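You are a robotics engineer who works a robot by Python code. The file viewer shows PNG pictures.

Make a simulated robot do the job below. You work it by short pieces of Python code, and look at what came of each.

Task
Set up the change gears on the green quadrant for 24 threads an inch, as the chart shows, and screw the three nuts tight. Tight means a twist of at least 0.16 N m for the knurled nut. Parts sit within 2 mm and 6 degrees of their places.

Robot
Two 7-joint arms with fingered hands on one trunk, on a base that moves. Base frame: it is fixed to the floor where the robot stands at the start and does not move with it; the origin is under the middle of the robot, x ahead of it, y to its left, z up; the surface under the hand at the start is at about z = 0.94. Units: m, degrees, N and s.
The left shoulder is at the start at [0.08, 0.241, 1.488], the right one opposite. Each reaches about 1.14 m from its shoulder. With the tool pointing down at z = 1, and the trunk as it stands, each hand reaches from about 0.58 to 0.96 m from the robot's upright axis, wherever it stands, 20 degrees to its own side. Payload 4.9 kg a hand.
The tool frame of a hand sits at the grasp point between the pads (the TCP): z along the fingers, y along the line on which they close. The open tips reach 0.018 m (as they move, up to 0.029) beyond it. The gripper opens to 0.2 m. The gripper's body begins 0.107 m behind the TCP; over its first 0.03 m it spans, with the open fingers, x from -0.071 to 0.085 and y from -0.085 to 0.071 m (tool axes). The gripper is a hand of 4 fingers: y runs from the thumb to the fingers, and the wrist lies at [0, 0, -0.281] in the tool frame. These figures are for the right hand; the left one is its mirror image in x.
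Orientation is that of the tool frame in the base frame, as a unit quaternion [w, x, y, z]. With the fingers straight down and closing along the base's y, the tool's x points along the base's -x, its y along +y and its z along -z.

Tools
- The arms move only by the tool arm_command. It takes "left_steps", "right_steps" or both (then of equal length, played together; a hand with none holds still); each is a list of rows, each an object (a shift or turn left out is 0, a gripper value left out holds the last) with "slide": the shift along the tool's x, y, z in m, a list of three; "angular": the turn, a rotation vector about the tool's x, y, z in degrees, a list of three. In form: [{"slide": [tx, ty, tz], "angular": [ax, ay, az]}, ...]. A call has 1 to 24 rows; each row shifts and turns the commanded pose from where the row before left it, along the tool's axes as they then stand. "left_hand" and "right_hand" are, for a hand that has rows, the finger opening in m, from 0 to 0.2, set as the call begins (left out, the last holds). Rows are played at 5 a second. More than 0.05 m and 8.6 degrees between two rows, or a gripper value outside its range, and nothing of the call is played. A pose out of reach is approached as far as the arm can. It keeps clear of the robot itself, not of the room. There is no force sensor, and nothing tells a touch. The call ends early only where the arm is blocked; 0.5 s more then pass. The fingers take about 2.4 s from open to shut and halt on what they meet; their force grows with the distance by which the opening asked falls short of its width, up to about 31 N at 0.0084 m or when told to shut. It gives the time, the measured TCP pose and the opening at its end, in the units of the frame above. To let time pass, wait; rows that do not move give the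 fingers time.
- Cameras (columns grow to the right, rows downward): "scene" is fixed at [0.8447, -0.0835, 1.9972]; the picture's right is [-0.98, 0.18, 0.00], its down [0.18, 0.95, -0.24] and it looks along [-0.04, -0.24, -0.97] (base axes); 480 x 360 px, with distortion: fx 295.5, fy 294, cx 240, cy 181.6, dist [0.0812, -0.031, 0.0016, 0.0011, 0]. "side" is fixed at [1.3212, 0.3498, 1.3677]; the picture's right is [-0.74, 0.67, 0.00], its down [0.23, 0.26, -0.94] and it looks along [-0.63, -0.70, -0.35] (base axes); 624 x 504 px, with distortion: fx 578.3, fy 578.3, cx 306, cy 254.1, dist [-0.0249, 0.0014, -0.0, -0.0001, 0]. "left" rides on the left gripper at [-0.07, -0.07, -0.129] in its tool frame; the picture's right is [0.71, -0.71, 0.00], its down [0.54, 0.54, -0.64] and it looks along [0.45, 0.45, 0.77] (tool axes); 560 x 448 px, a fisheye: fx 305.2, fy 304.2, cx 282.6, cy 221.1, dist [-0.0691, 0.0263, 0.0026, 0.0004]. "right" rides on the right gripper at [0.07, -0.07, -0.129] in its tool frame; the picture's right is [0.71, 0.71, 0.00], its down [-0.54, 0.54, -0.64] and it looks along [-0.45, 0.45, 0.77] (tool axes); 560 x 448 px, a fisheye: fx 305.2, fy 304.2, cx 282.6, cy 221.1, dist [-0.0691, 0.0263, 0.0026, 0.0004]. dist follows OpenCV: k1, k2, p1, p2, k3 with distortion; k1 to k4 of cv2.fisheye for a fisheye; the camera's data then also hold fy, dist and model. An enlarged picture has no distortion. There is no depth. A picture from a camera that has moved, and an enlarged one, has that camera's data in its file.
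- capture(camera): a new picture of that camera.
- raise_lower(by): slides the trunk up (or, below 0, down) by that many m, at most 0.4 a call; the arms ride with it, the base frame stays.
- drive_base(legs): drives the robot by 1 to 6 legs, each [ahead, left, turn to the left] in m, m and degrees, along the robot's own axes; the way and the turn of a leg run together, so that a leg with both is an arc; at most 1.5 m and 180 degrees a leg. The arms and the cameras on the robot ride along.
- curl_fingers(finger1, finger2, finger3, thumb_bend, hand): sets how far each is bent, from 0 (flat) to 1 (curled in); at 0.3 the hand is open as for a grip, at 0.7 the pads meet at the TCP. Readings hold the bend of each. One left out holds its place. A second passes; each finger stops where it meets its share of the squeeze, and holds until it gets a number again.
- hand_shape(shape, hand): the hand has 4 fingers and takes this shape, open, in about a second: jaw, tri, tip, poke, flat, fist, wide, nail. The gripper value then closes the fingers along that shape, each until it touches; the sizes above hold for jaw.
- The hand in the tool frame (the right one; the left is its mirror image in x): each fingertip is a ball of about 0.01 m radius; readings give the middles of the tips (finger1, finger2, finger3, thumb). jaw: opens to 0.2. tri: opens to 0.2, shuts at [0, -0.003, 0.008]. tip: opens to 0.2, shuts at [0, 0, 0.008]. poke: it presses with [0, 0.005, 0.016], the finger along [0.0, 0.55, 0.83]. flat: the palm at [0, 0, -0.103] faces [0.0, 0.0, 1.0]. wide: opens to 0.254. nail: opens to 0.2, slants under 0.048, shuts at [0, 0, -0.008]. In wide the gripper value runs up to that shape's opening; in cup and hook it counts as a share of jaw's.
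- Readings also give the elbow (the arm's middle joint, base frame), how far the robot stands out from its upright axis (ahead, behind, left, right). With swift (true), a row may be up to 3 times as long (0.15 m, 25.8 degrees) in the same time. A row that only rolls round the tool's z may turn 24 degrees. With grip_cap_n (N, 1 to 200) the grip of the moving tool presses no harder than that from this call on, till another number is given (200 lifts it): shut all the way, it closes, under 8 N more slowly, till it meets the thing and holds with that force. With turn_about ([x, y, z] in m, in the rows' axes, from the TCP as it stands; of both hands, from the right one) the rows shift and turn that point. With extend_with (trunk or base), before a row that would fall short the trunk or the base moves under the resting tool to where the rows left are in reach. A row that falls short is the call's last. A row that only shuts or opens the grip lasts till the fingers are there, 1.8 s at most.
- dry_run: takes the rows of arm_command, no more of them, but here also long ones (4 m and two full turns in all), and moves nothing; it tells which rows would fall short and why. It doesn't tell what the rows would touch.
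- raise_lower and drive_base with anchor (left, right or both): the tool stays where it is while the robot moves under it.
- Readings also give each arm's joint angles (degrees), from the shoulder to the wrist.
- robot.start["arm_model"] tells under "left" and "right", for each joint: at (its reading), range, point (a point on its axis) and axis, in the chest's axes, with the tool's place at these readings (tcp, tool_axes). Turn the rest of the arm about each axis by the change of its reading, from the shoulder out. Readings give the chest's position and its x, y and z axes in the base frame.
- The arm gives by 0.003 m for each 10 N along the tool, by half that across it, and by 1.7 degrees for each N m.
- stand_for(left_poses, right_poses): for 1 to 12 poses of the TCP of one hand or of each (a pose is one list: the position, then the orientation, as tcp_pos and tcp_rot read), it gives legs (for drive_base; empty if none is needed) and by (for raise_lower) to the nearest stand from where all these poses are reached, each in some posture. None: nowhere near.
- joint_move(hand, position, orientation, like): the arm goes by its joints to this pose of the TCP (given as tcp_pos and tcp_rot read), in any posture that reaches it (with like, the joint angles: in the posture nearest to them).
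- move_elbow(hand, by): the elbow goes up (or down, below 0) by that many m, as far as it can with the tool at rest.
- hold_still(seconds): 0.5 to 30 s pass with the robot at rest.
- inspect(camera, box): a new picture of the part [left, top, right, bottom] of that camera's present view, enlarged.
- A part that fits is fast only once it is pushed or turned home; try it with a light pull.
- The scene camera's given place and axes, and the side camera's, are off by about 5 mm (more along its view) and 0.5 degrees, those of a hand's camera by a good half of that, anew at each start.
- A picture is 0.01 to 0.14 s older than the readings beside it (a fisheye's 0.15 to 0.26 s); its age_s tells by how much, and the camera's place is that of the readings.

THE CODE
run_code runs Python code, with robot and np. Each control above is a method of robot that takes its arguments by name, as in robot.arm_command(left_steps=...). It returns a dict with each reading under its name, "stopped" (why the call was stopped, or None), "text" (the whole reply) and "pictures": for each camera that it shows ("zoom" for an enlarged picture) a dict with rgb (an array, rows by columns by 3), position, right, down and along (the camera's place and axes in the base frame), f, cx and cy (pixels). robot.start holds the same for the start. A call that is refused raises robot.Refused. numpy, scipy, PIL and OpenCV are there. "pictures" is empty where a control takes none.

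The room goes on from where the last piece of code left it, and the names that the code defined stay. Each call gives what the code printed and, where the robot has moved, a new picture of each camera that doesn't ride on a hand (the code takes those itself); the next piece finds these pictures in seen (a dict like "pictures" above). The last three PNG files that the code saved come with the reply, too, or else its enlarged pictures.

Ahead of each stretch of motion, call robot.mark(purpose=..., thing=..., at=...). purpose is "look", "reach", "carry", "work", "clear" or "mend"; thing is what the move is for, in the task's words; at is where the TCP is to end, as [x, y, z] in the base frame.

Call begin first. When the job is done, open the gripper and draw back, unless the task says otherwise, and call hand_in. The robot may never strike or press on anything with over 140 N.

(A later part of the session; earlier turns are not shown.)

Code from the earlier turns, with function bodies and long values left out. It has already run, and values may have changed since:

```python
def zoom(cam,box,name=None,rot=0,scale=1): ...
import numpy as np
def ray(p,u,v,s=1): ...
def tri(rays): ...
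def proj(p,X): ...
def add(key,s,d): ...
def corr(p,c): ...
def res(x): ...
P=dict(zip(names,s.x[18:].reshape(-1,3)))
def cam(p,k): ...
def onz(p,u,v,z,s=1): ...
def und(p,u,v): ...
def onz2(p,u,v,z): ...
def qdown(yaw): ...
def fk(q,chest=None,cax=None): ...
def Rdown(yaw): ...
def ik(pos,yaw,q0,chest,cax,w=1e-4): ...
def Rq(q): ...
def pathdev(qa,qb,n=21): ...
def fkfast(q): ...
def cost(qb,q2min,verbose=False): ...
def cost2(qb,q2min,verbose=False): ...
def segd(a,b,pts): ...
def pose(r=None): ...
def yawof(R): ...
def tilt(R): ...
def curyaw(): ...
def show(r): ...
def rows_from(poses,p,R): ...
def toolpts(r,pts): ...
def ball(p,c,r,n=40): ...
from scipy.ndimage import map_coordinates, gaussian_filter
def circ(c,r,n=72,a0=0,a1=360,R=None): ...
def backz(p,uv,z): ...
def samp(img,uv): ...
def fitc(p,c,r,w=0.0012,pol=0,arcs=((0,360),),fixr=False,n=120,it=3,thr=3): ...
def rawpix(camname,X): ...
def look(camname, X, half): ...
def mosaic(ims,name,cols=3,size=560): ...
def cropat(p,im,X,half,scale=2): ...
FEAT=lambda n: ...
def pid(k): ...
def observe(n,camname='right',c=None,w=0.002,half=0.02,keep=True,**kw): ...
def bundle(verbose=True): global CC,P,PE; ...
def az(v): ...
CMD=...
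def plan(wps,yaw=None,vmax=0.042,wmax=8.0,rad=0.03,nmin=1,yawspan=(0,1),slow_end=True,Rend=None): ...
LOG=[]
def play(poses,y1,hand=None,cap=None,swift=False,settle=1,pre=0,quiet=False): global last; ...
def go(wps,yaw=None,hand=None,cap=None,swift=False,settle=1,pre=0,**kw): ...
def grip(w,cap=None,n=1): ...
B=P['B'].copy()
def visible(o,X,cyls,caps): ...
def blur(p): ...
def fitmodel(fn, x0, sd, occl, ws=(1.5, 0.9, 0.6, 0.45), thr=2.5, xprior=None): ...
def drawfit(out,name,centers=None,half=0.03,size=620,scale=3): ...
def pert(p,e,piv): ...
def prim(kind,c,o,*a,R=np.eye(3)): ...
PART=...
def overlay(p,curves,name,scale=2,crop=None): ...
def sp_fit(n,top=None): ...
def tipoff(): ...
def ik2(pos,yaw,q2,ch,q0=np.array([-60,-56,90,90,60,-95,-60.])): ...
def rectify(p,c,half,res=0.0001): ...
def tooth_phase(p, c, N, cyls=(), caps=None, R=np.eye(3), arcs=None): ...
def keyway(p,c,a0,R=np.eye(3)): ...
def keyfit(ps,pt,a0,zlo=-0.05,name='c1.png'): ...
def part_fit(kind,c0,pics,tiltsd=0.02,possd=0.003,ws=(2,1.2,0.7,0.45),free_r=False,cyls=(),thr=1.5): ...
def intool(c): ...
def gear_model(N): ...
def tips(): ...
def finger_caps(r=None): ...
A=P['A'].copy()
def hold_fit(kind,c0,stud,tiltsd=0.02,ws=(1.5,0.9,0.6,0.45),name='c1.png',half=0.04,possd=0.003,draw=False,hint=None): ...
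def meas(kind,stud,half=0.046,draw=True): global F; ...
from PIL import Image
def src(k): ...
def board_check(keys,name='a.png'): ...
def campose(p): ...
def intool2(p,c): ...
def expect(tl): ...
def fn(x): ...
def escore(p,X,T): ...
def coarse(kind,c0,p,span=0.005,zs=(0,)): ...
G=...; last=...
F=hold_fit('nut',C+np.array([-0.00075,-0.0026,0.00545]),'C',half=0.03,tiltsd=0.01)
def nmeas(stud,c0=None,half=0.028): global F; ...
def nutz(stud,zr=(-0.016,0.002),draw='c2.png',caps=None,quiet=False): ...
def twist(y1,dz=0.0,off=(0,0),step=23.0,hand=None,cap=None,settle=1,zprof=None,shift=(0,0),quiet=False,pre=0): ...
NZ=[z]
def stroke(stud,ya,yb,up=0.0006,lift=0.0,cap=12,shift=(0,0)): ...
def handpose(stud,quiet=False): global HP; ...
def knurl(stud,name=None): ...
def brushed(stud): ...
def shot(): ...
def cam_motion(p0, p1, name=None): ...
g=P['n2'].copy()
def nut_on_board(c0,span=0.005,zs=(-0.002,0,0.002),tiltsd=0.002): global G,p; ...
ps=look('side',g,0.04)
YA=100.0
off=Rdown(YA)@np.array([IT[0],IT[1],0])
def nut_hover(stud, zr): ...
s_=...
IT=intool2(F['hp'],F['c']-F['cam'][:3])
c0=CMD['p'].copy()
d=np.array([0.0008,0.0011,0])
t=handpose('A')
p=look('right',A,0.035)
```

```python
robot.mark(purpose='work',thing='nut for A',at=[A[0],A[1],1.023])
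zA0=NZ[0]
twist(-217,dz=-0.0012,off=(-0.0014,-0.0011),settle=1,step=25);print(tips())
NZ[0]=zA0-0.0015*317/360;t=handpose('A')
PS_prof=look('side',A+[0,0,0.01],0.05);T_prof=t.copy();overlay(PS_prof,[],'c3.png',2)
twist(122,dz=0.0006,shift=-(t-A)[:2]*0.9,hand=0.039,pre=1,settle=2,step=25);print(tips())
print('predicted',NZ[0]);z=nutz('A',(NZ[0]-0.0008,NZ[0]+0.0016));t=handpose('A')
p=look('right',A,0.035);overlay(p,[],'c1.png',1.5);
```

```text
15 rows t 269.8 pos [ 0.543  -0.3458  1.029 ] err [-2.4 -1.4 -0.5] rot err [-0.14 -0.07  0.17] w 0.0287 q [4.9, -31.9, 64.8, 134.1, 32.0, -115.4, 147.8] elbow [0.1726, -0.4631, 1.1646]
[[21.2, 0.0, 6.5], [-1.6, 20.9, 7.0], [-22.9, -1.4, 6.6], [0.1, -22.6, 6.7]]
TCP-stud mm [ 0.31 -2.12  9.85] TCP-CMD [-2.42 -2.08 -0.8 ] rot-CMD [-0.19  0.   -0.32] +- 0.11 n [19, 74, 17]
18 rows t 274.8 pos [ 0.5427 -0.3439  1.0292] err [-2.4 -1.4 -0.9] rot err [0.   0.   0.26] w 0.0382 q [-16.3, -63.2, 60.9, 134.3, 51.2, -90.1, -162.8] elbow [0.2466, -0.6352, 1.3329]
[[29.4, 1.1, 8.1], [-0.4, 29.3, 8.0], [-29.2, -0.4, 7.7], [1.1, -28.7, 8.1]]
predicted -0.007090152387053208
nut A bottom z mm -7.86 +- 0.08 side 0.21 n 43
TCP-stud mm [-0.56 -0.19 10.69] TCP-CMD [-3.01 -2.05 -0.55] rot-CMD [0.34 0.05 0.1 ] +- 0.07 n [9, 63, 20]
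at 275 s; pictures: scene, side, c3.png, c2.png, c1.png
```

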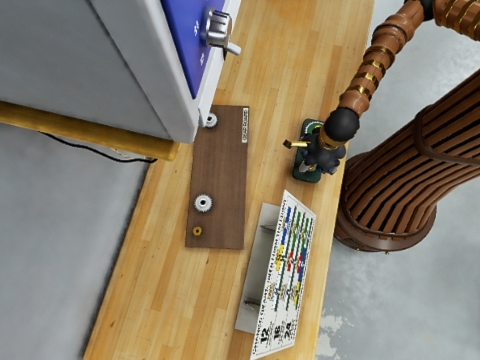

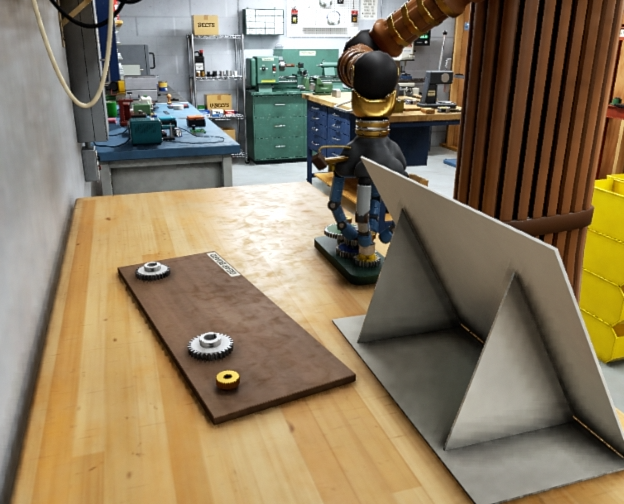

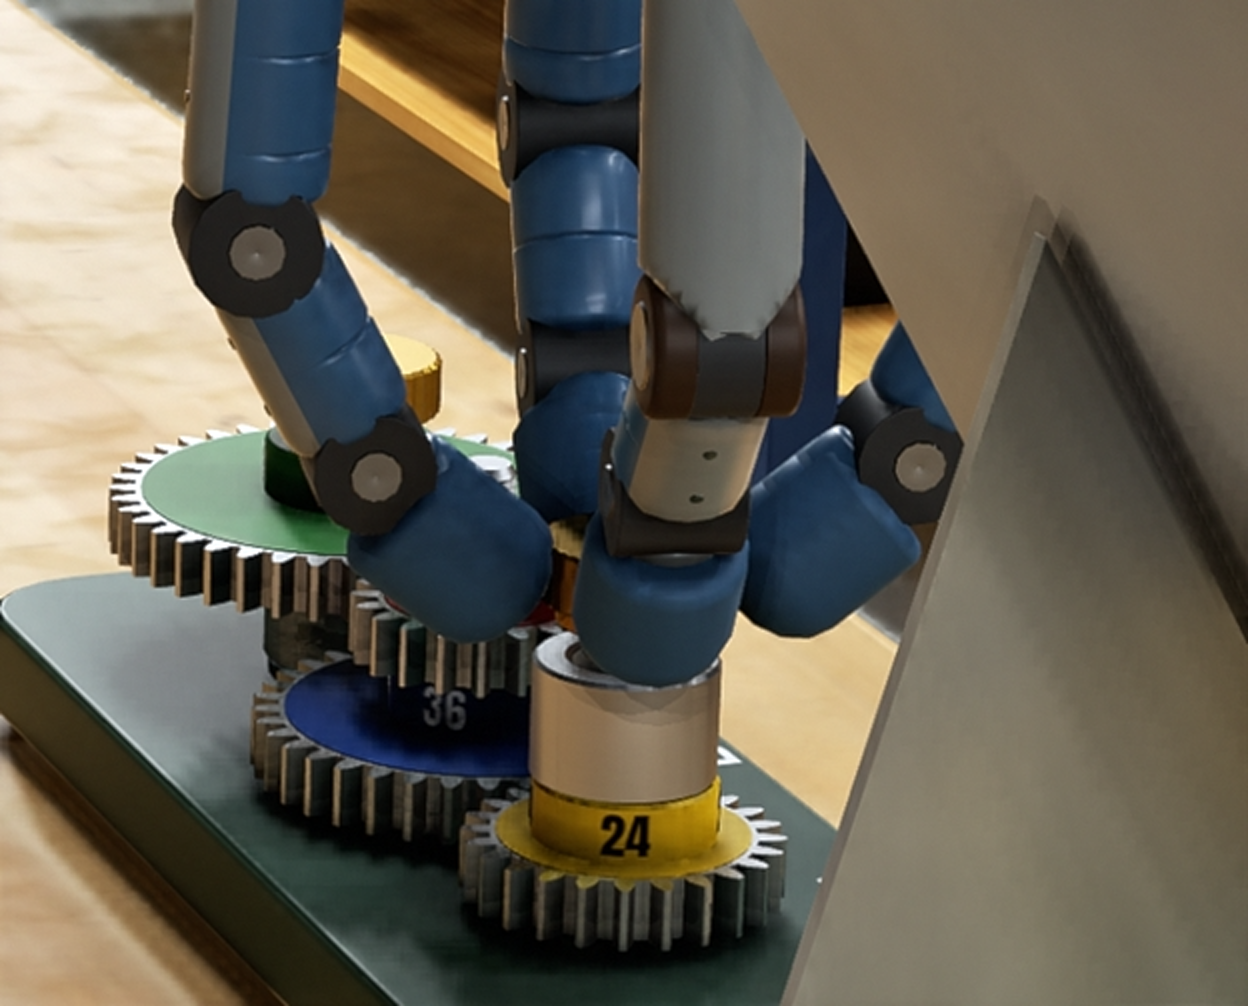

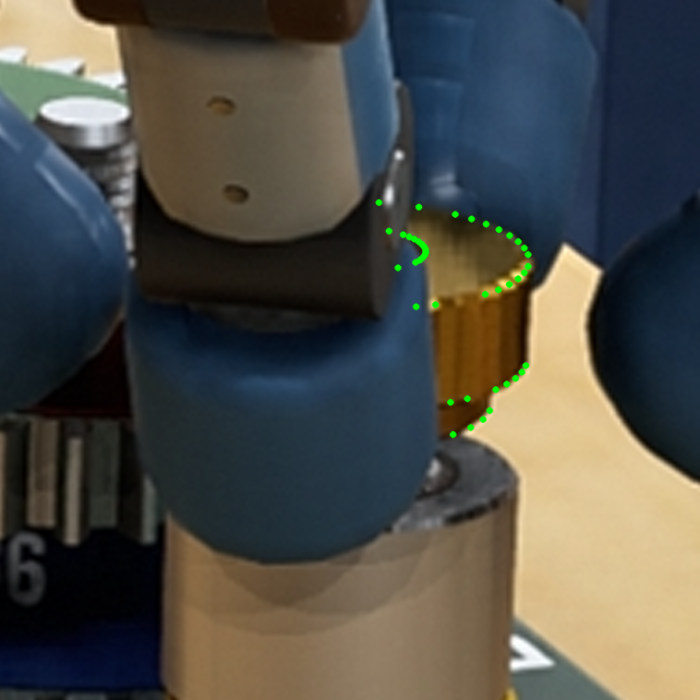

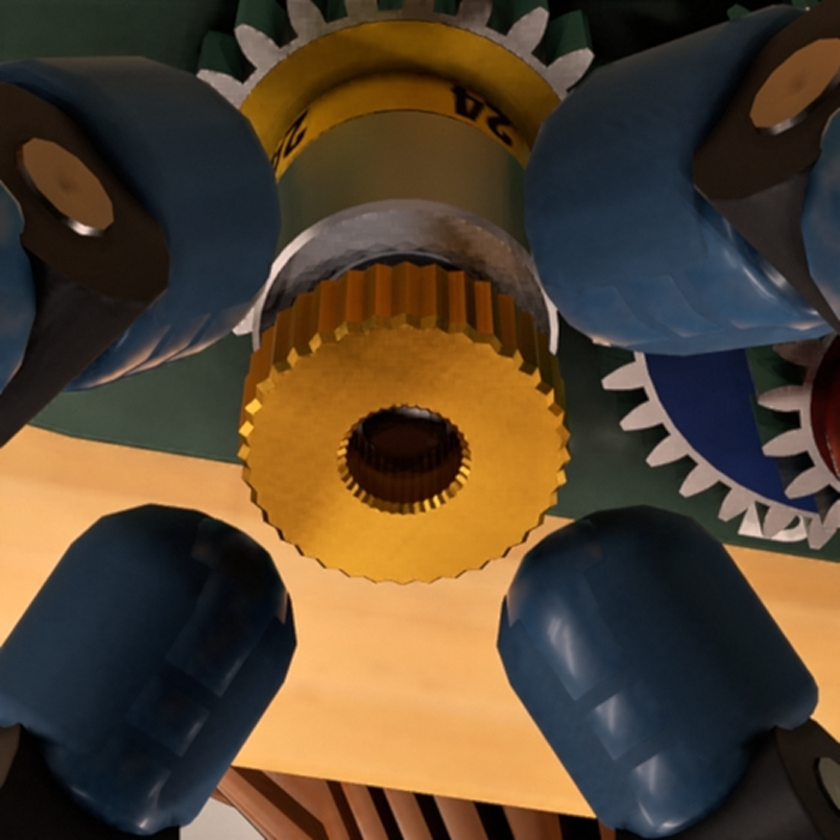

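```python
NZ[0]=z
def stroke(stud,ya,yb,zt=0.0045,lift=0.0,cap=12,dz=None):
    global t
    adv=0.0015*(CMD['yaw']-yb)/360;dz=-adv if dz is None else dz
    up=(NZ[0]-adv+0.014+zt)-((t-P[stud])[2]+dz);sh=-(t-P[stud])[:2]*0.6
    twist(yb,dz=dz,hand=0.0,cap=cap,pre=2,settle=1,step=25);print(tips())
    zp=None if lift==0 else (lambda s:lift*min(1,np.sin(np.pi*s)*4))
    twist(ya,dz=float(np.clip(up,-0.003,0.0015)),shift=sh,hand=0.039,pre=1,settle=2,step=25,zprof=zp)
    pr=NZ[0]-adv;NZ[0]=nutz(stud,(pr-0.0008,pr+0.0016));t=handpose(stud);print('predicted',round(pr*1000,2))
    return abs(NZ[0]-pr)<0.0004
ok=stroke('A',105,-178)
if ok: ok=stroke('A',105,-190)
if ok: ok=stroke('A',105,-190,zt=0.0032,lift=0.003)
p=look('right',A,0.035);overlay(p,[],'c1.png',1.5);
```

```text
16 rows t 279.3 pos [ 0.5429 -0.3436  1.0274] err [-2.2 -1.1 -1.4] rot err [ 0.   -0.23 -0.05] w 0.0237 q [5.9, -31.4, 64.1, 134.3, 31.3, -115.3, 108.4] elbow [0.1677, -0.4584, 1.1611]
[[22.4, -0.5, 7.5], [-2.0, 22.0, 8.2], [-22.3, -0.3, 9.7], [-0.3, -21.6, 7.8]]
16 rows t 283.9 pos [ 0.5428 -0.3445  1.0275] err [-2.6 -2.2 -1.3] rot err [-0.14 -0.18 -0.05] w 0.0386 q [-16.3, -63.4, 60.7, 134.2, 50.9, -89.7, -145.7] elbow [0.2491, -0.6379, 1.3366]
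nut A bottom z mm -9.18 +- 0.05 side 0.22 n 98
TCP-stud mm [ 0.09 -1.3   8.33] TCP-CMD [-2.7  -3.28 -1.61] rot-CMD [ 0.02 -0.25 -0.01] +- 0.07 n [10, 30, 60]
predicted -9.11
16 rows t 288.1 pos [ 0.5426 -0.3435  1.0263] err [-2.8 -1.2 -1.3] rot err [-0.11  0.01 -0.21] w 0.0229 q [5.8, -31.4, 64.1, 133.9, 31.3, -115.2, 120.4] elbow [0.17, -0.46, 1.1634]
[[22.4, 0.2, 9.2], [1.5, 22.2, 9.2], [-21.8, 0.1, 8.7], [0.5, -22.4, 7.7]]
16 rows t 292.9 pos [ 0.5436 -0.3425  1.0265] err [-1.8 -0.9 -2.1] rot err [ 0.02 -0.16  0.02] w 0.0387 q [-16.7, -63.6, 60.4, 134.2, 51.0, -89.4, -145.1] elbow [0.2501, -0.6392, 1.3368]
nut A bottom z mm -10.39 +- 0.05 side 0.25 n 92
TCP-stud mm [-0.58  1.01  7.61] TCP-CMD [-3.32 -1.75 -2.09] rot-CMD [ 0.13 -0.14 -0.15] +- 0.07 n [12, 32, 67]
predicted -10.4
16 rows t 297.2 pos [ 0.5431 -0.3429  1.0238] err [-2.3 -1.3 -3.5] rot err [0.   0.   0.24] w 0.0219 q [5.9, -31.5, 63.7, 134.1, 31.1, -115.0, 120.2] elbow [0.1669, -0.4588, 1.1647]
[[22.1, -0.1, 9.0], [-0.9, 22.5, 8.8], [-22.4, 0.5, 7.2], [-0.4, -21.3, 8.7]]
16 rows t 301.8 pos [ 0.543  -0.3429  1.024 ] err [-2.7 -0.7 -2.5] rot err [ 0.02 -0.16  0.11] w 0.0382 q [-16.5, -63.5, 60.4, 133.8, 51.0, -89.2, -145.8] elbow [0.2507, -0.6381, 1.3346]
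nut A bottom z mm -11.6 +- 0.06 side 0.18 n 91
TCP-stud mm [ 0.89 -0.62  6.09] TCP-CMD [-2.2  -2.78 -1.58] rot-CMD [ 0.31 -0.01  0.08] +- 0.06 n [15, 31, 76]
predicted -11.62
at 302 s; pictures: scene, side, c2.png, c1.png
```

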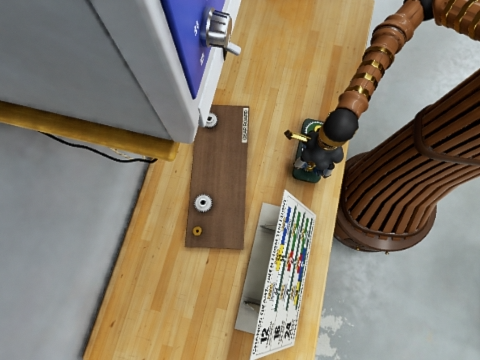

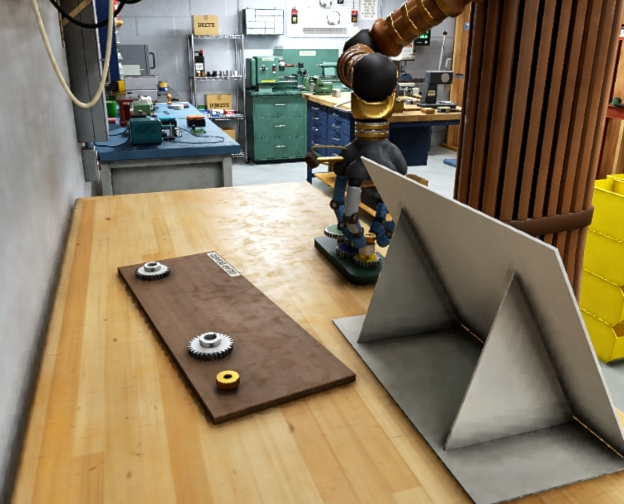

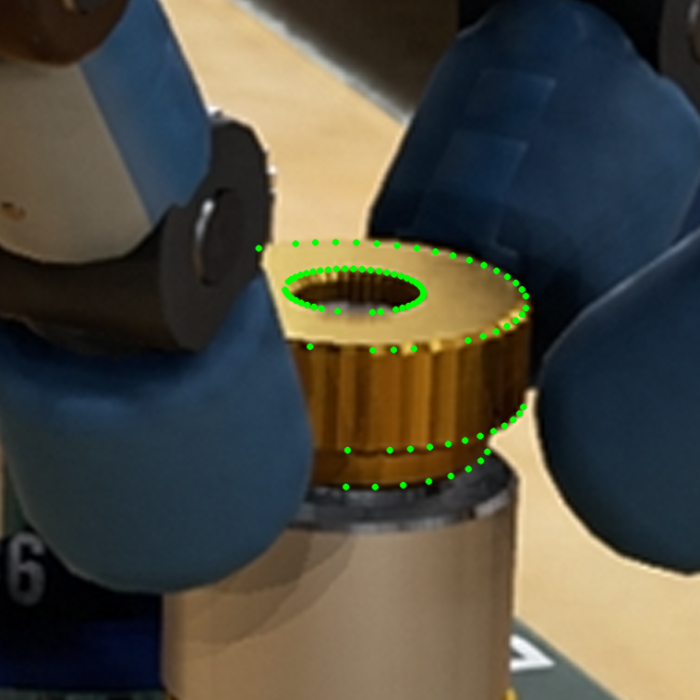

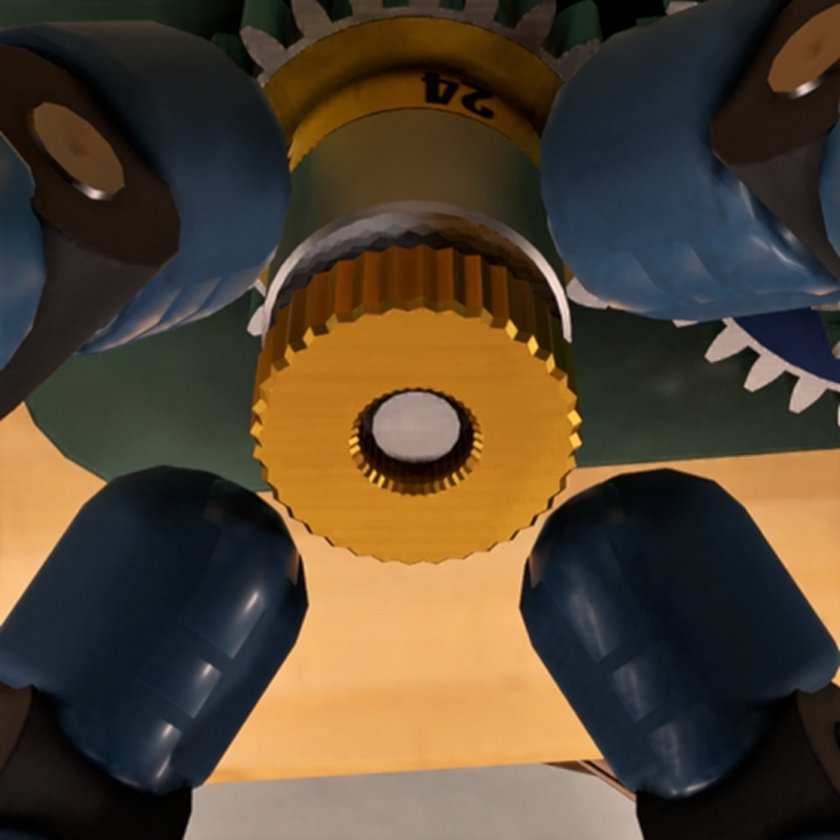

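```python
twist(-135,dz=-0.0016,hand=0.0,cap=22,pre=3,settle=1,step=25);print(tips())
NZ[0]=-0.0126;t=handpose('A')
def tang():
    T=np.array(last['right_fingertips'])*1000;return np.array([-T[0,1],T[1,0],T[2,1],-T[3,0]]).round(1)
print(tang())
```

```text
15 rows t 305.6 pos [ 0.5429 -0.3424  1.0229] err [-2.8 -0.2 -2. ] rot err [-0.09  0.21 -0.33] w 0.0251 q [7.0, -30.1, 63.5, 133.6, 30.1, -115.9, 64.1] elbow [0.1672, -0.4484, 1.158]
[[20.7, -1.0, 8.0], [0.3, 21.8, 7.1], [-21.1, 0.9, 7.5], [-0.2, -20.4, 7.6]]
TCP-stud mm [ 1.19 -0.04  4.14] TCP-CMD [-1.89 -2.19 -1.93] rot-CMD [-0.02  0.34 -0.15] +- 0.17 n [11, 21, 3]
[1.  0.3 0.9 0.2]
at 306 s; pictures: scene, side, 1181_zoom.png, 1183_zoom.png, 1185_zoom.png
```

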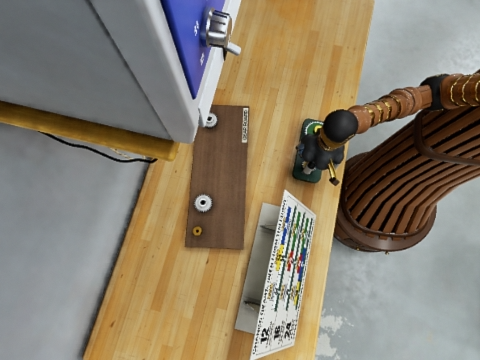

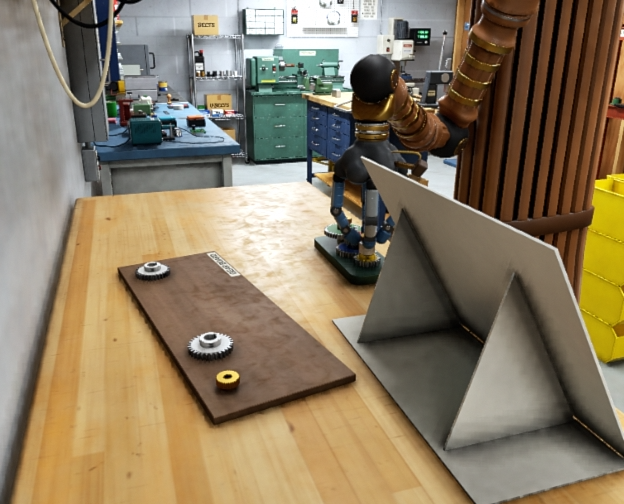

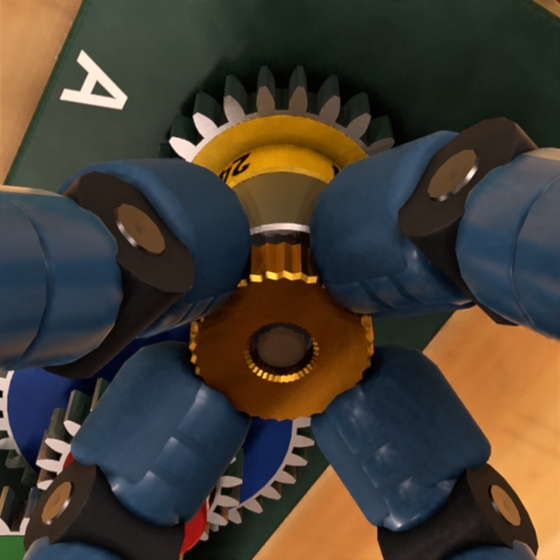

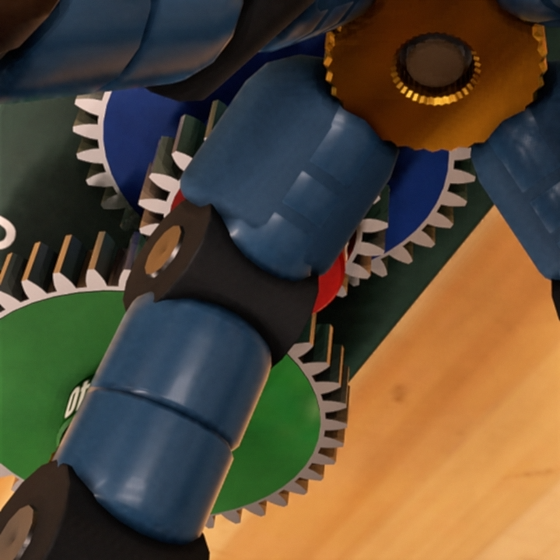

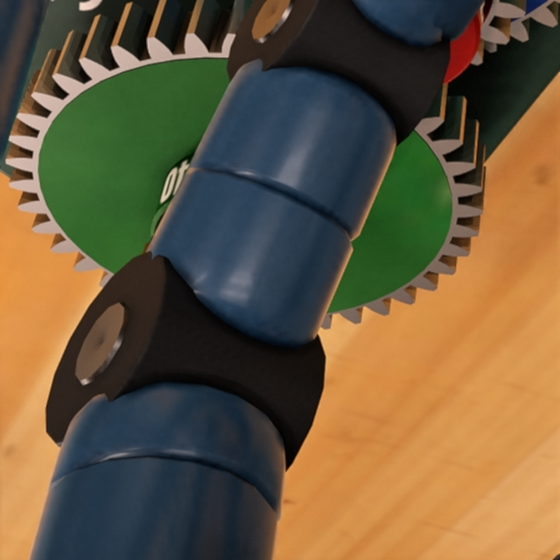

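```python
twist(-157,dz=0,settle=2,step=6);print(tips(),tang())
t=handpose('A');eL=HP['ey'][2];rL=LOG[-1][2][2];qL=last['right_joint angles'][6]
p=look('right',A,0.035);overlay(p,[],'c1.png',1.5);
```

```text
7 rows t 307.0 pos [ 0.543  -0.3422  1.0229] err [-2.7 -0.  -2. ] rot err [0.09 0.14 0.07] w 0.0246 q [6.5, -30.5, 63.7, 133.6, 30.5, -115.7, 86.3] elbow [0.1672, -0.4523, 1.1587]
[[20.9, -2.1, 7.8], [1.5, 21.8, 7.1], [-22.1, 1.9, 8.2], [-0.2, -20.4, 7.6]] [2.1 1.5 1.9 0.2]
TCP-stud mm [0.42 0.12 4.37] TCP-CMD [-2.66 -2.03 -1.7 ] rot-CMD [0.27 0.1  0.18] +- 0.05 n [12, 88, 90]
at 307 s; pictures: scene, side, c1.png
```

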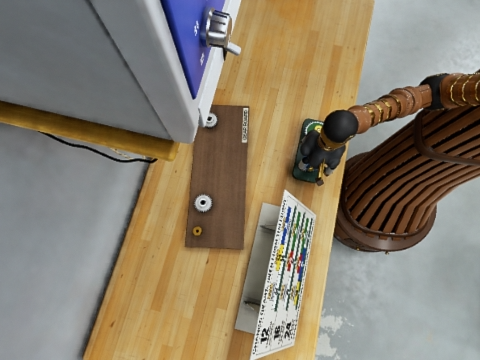

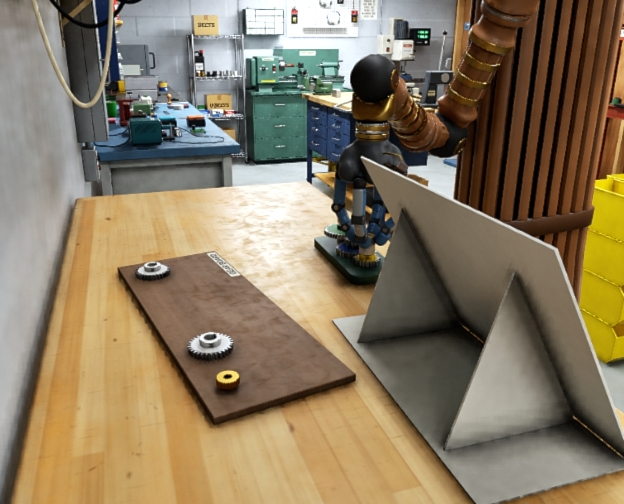

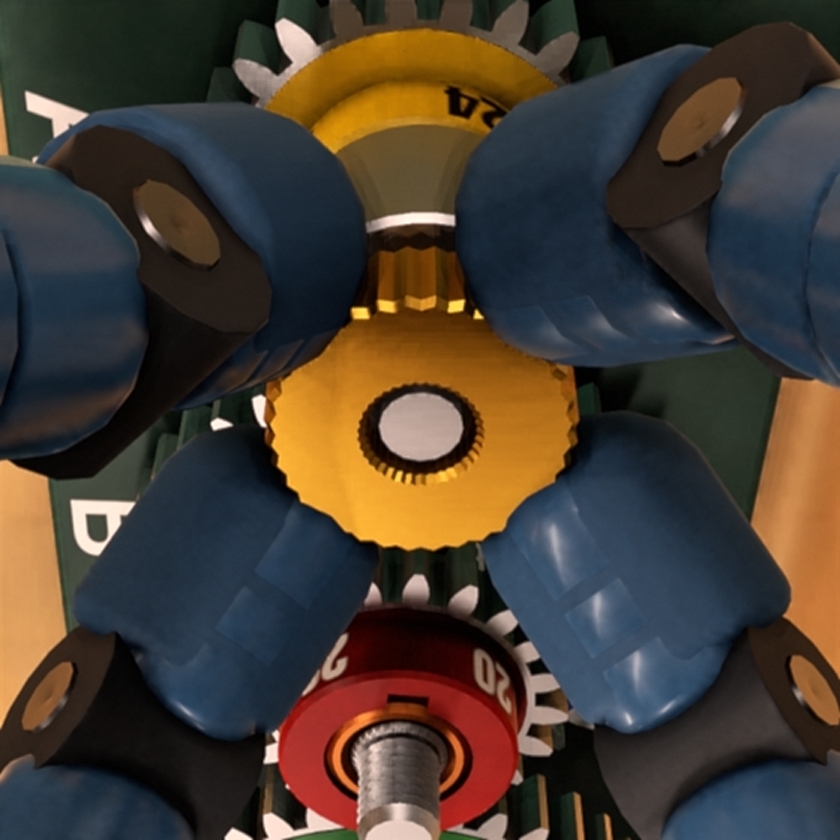

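```python
twist(-168,dz=0,settle=2,step=6);print(tips(),tang())
t=handpose('A');eL=HP['ey'][2];rL=LOG[-1][2][2];qL=last['right_joint angles'][6]
p=look('right',A,0.035);overlay(p,[],'c3.png',1.5)
if tang()[:3].mean()>2.3 or eL>0.4:
    robot.mark(purpose='clear',thing='nut for A',at=[A[0],A[1],1.055])
    grip(0.039,n=3)
    t=handpose('A');print('spring-back: camera',round(eL-HP['ey'][2],2),'reading',round(rL-LOG[-1][2][2],2),'joint',round(last['right_joint angles'][6]-qL,2))
    nutz('A',(-0.0136,-0.011));knurl('A','c1.png')
```

```text
4 rows t 307.9 pos [ 0.5437 -0.343   1.0226] err [-2.  -0.8 -2.3] rot err [-0.14  0.22  0.52] w 0.0246 q [6.3, -30.7, 63.6, 133.5, 30.4, -115.5, 97.1] elbow [0.1683, -0.4542, 1.1614]
[[21.1, -2.7, 7.1], [1.5, 21.8, 7.1], [-21.8, 1.1, 7.3], [-0.3, -19.8, 7.3]] [2.7 1.5 1.1 0.3]
TCP-stud mm [0.87 0.04 4.26] TCP-CMD [-2.21 -2.12 -1.81] rot-CMD [0.16 0.24 0.14] +- 0.06 n [13, 91, 84]
at 308 s; pictures: scene, side, c3.png
```

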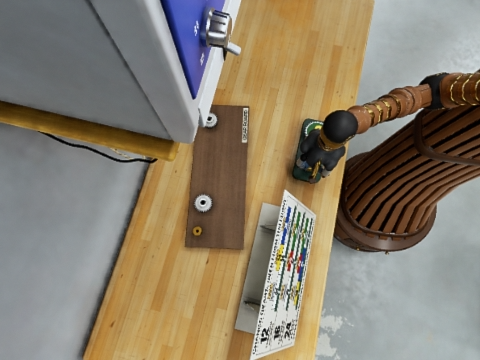

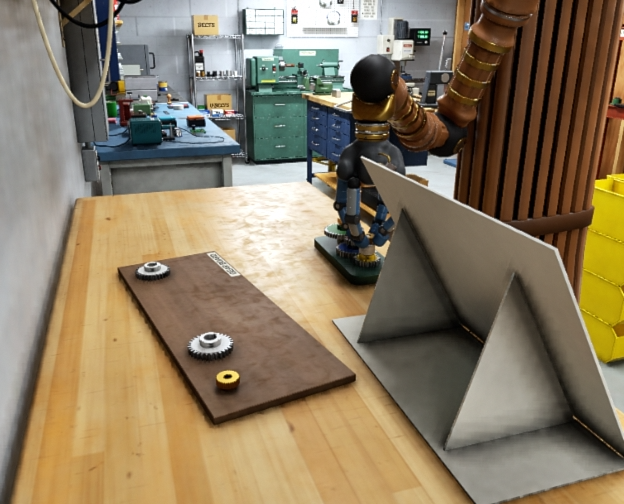

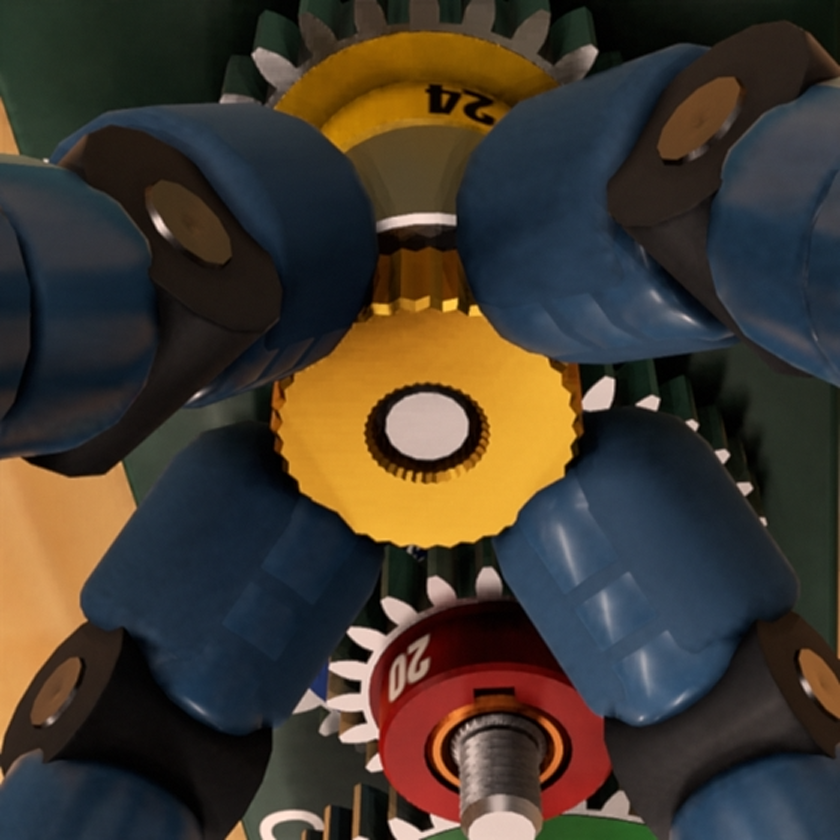

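```python
nutz('A',(-0.0136,-0.011))
EL=[]
for _ in range(2): handpose('A',True);EL.append(HP['ey'][2])
S1=shot();Z1=look('right',B-[0,0,0.02],0.09)
grip(0.039,n=3)
S2=shot();Z2=look('right',B-[0,0,0.02],0.09)
E2=[]
for _ in range(2): t=handpose('A');E2.append(HP['ey'][2])
print(EL,E2,'spring-back: camera',round(np.mean(EL)-np.mean(E2),2),'reading',round(rL-LOG[-1][2][2],2),'joint',round(last['right_joint angles'][6]-qL,2))
NZ[0]=nutz('A',(-0.0136,-0.011));knurl('A','c1.png')
Image.fromarray(np.hstack([S1['rgb'],S2['rgb']])).resize((1792,717)).save('c3.png')
```

```text
nut A bottom z mm -12.79 +- 0.07 side 0.11 n 41
3 rows t 309.5 pos [ 0.5444 -0.3429  1.0231] err [-1.3 -0.7 -1.8] rot err [-0.11 -0.01  0.29] w 0.0383 q [6.4, -30.7, 63.6, 133.6, 30.3, -115.3, 97.2] elbow [0.1683, -0.4542, 1.1614]
tips [[27.7, 0.5, 8.4], [0.3, 28.9, 7.8], [-30.5, 0.1, 8.1], [0.2, -29.2, 8.1]]
TCP-stud mm [ 1.72 -0.21  4.76] TCP-CMD [-1.36 -2.37 -1.31] rot-CMD [0.17 0.13 0.06] +- 0.06 n [14, 97, 84]
TCP-stud mm [ 1.71 -0.2   4.78] TCP-CMD [-1.37 -2.35 -1.29] rot-CMD [0.17 0.13 0.07] +- 0.06 n [14, 95, 84]
[np.float64(0.14757239411676779), np.float64(0.15523389606074486)] [np.float64(0.05828711551283047), np.float64(0.07220723109608829)] spring-back: camera 0.09 reading 0.23 joint 0.1
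nut A bottom z mm -12.75 +- 0.05 side 0.12 n 98
knurl phase 6.59 amp 0.176 n 800 {30: np.float64(0.02), 32: np.float64(0.02), 36: np.float64(0.18), 40: np.float64(0.04)}
at 310 s; pictures: scene, side, c2.png, c1.png, c3.png
```

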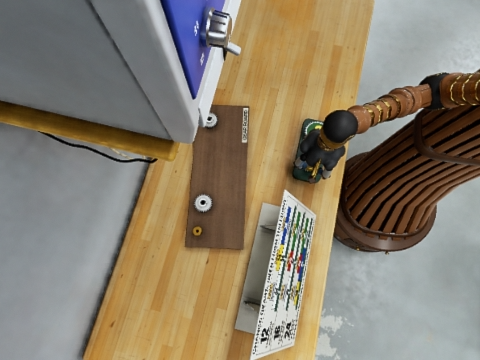

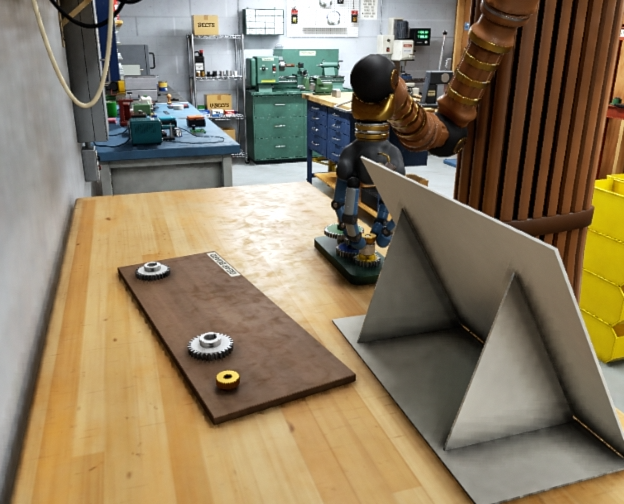

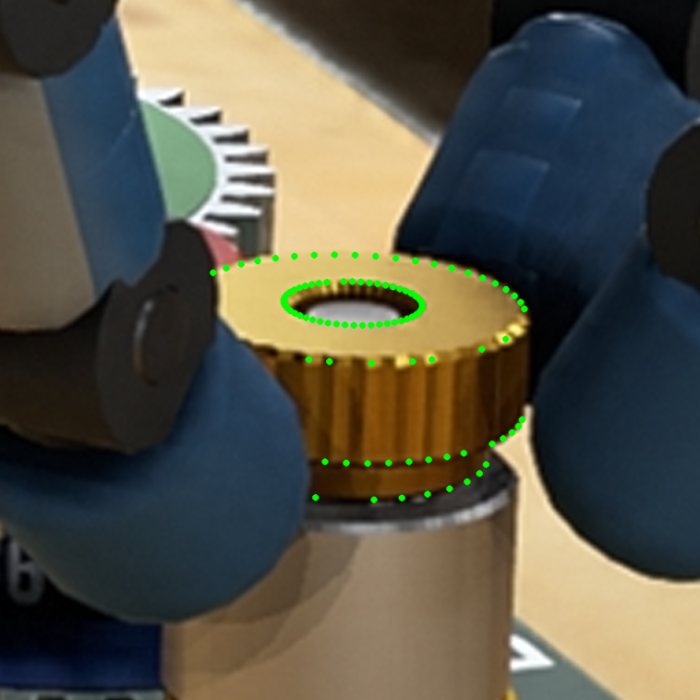

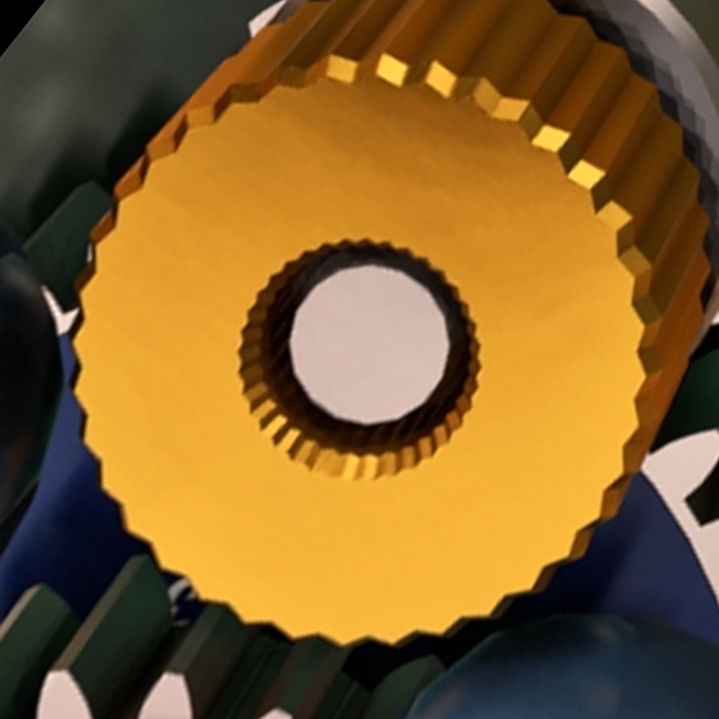

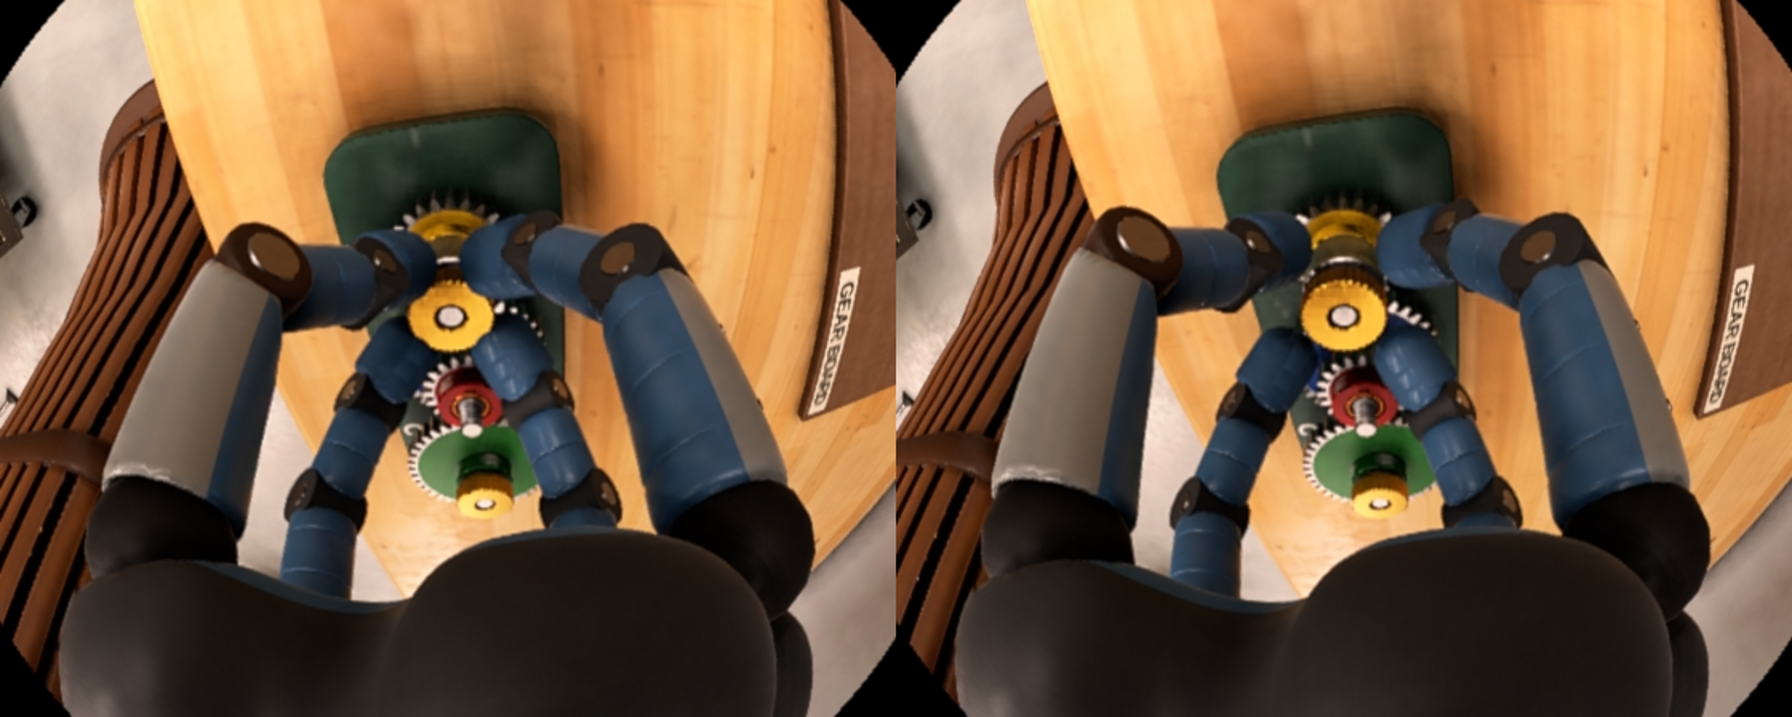

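```python
def knurl(stud,name=None):
    c=P[stud]+[0,0,NZ[0]+0.014];p=pert(look('right',c,0.02),HP['x'],HP['piv'])
    f=fitc(p,c,0.0059,w=0.001,pol=0,thr=1.0,fixr=True);c=f['c']
    a0=np.arctan2(*(p['position']-c)[1::-1]);t=a0+np.pi+np.radians(np.arange(-100,100,0.25));rs=np.linspace(0.0135,0.0162,55)
    X=c+np.stack([np.cos(t)[:,None]*rs,np.sin(t)[:,None]*rs,-0.0006+0*t[:,None]*rs],-1)
    I=samp(blur(p),proj(p,X.reshape(-1,3))).reshape(len(t),len(rs),3);gold=(I[...,0]-I[...,2])/(I.sum(-1)+20)
    g_=-np.gradient(gaussian_filter(gold,(1,1)),axis=1);w=np.clip(g_,0,None)**4+1e-18;r=(w*rs).sum(1)/w.sum(1)
    ok=(abs(np.degrees(t-a0-np.pi))<=20) if last['right_width']<0.033 else np.ones(len(t),bool)
    r=r-np.convolve(r,np.ones(40)/40,'same');ok[:20]=ok[-20:]=False
    z=(r*np.exp(36j*t))[ok].mean();ph=np.degrees(np.angle(z))/36%10
    print('knurl phase',round(ph,2),'amp',round(abs(z)*2000,3),'n',ok.sum())
    if name: Image.fromarray(rectify(p,c,0.018,0.00005)).save(name)
    return ph
knurl('A')
robot.mark(purpose='work',thing='nut for A',at=[A[0],A[1],1.023])
twist(-144,dz=-0.0005,shift=-(t-A)[:2]*0.8,settle=0,step=12)
twist(-159,dz=0,hand=0.0,cap=22,pre=3,settle=2,step=6);print(tips(),tang())
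t=handpose('A');knurl('A','c1.png');nutz('A',(-0.0136,-0.011))
p=look('right',A,0.035);overlay(p,[],'c3.png',1.5);
```

```text
knurl phase 6.6 amp 0.183 n 760
2 rows t 310.4 pos [ 0.5428 -0.3447  1.022 ] err [-1.5 -2.7 -2.4] rot err [-0.14  0.07  0.  ] w 0.0389 q [-5.5, -46.3, 63.7, 133.8, 41.9, -104.4, 89.4] elbow [0.1937, -0.5575, 1.2301]
8 rows t 312.5 pos [ 0.5428 -0.3442  1.0216] err [-1.5 -2.2 -2.8] rot err [0.   0.   0.32] w 0.0245 q [-6.7, -48.3, 63.4, 133.8, 43.2, -102.6, 105.8] elbow [0.1951, -0.5703, 1.2414]
[[21.3, -3.4, 8.3], [3.1, 22.0, 8.4], [-21.6, 3.0, 6.8], [-0.4, -19.7, 8.4]] [3.4 3.1 3.  0.4]
TCP-stud mm [-0.4   0.09  3.  ] TCP-CMD [-2.11 -2.22 -2.57] rot-CMD [0.14 0.02 0.35] +- 0.05 n [12, 85, 88]
knurl phase 6.84 amp 0.196 n 160
nut A bottom z mm -12.76 +- 0.1 side 0.1 n 27
at 313 s; pictures: scene, side, c1.png, c2.png, c3.png
```

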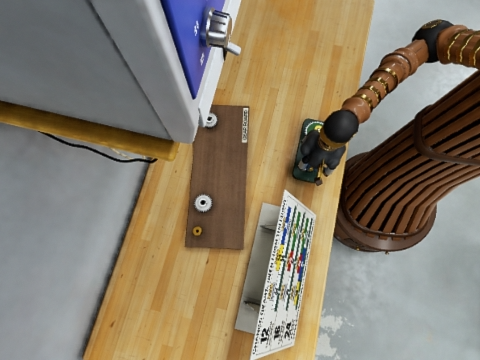

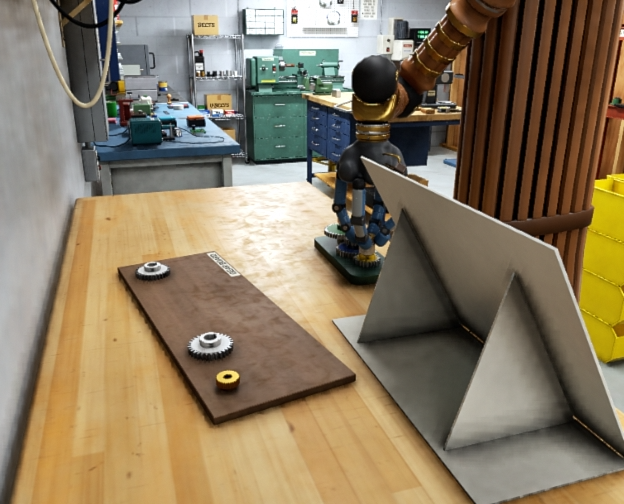

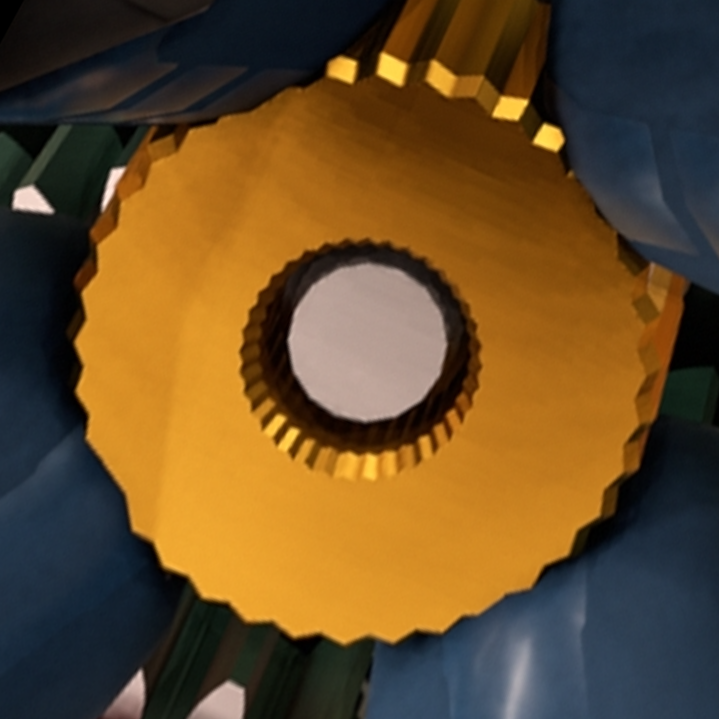

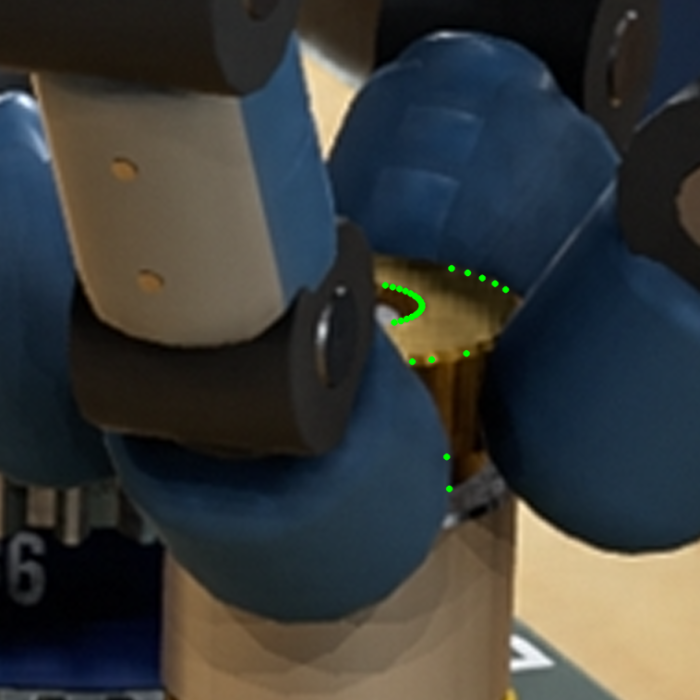

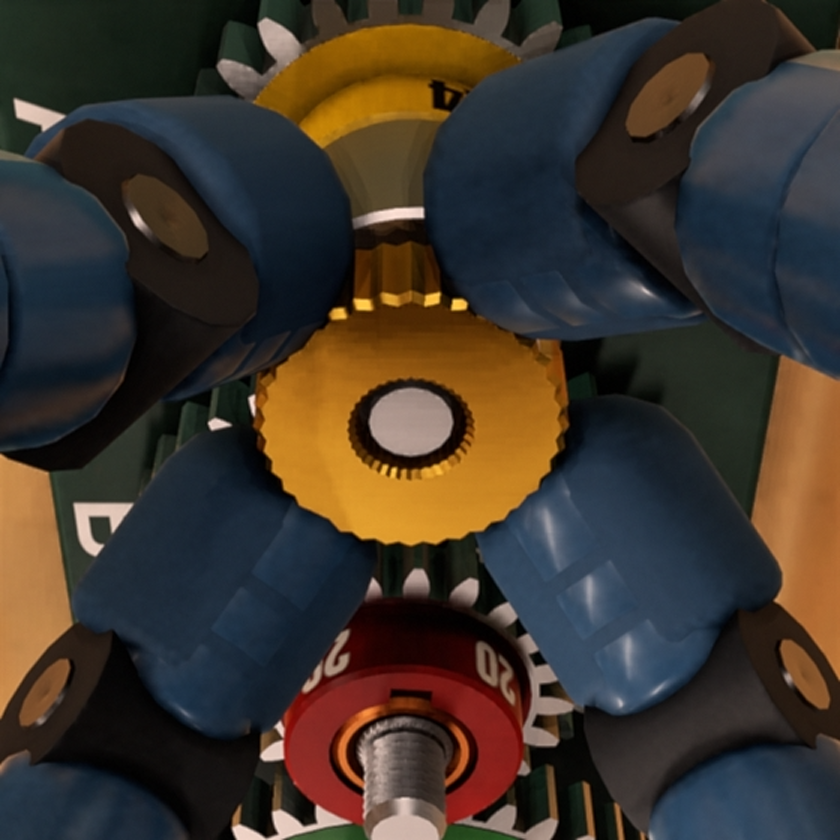

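```python
twist(-167,dz=0,settle=2,step=6);print(tips(),tang())
t=handpose('A');eL=HP['ey'][2];rL=LOG[-1][2][2];qL=last['right_joint angles'][6];knurl('A','c1.png')
p=look('right',A,0.035);overlay(p,[],'c3.png',1.5);
```

```text
4 rows t 314.2 pos [ 0.5431 -0.3442  1.0218] err [-1.2 -2.2 -2.6] rot err [0.   0.   0.78] w 0.0243 q [-5.4, -46.6, 63.6, 133.8, 42.2, -103.8, 111.6] elbow [0.1899, -0.5629, 1.2337]
[[22.0, 0.0, 7.9], [2.1, 22.7, 8.6], [-20.7, 0.9, 6.9], [-0.1, -21.1, 7.4]] [-0.   2.1  0.9  0.1]
TCP-stud mm [ 0.06 -0.11  3.01] TCP-CMD [-1.66 -2.43 -2.56] rot-CMD [0.21 0.04 0.71] +- 0.06 n [15, 86, 88]
knurl phase 9.71 amp 0.213 n 160
at 314 s; pictures: scene, side, c1.png, c3.png
```

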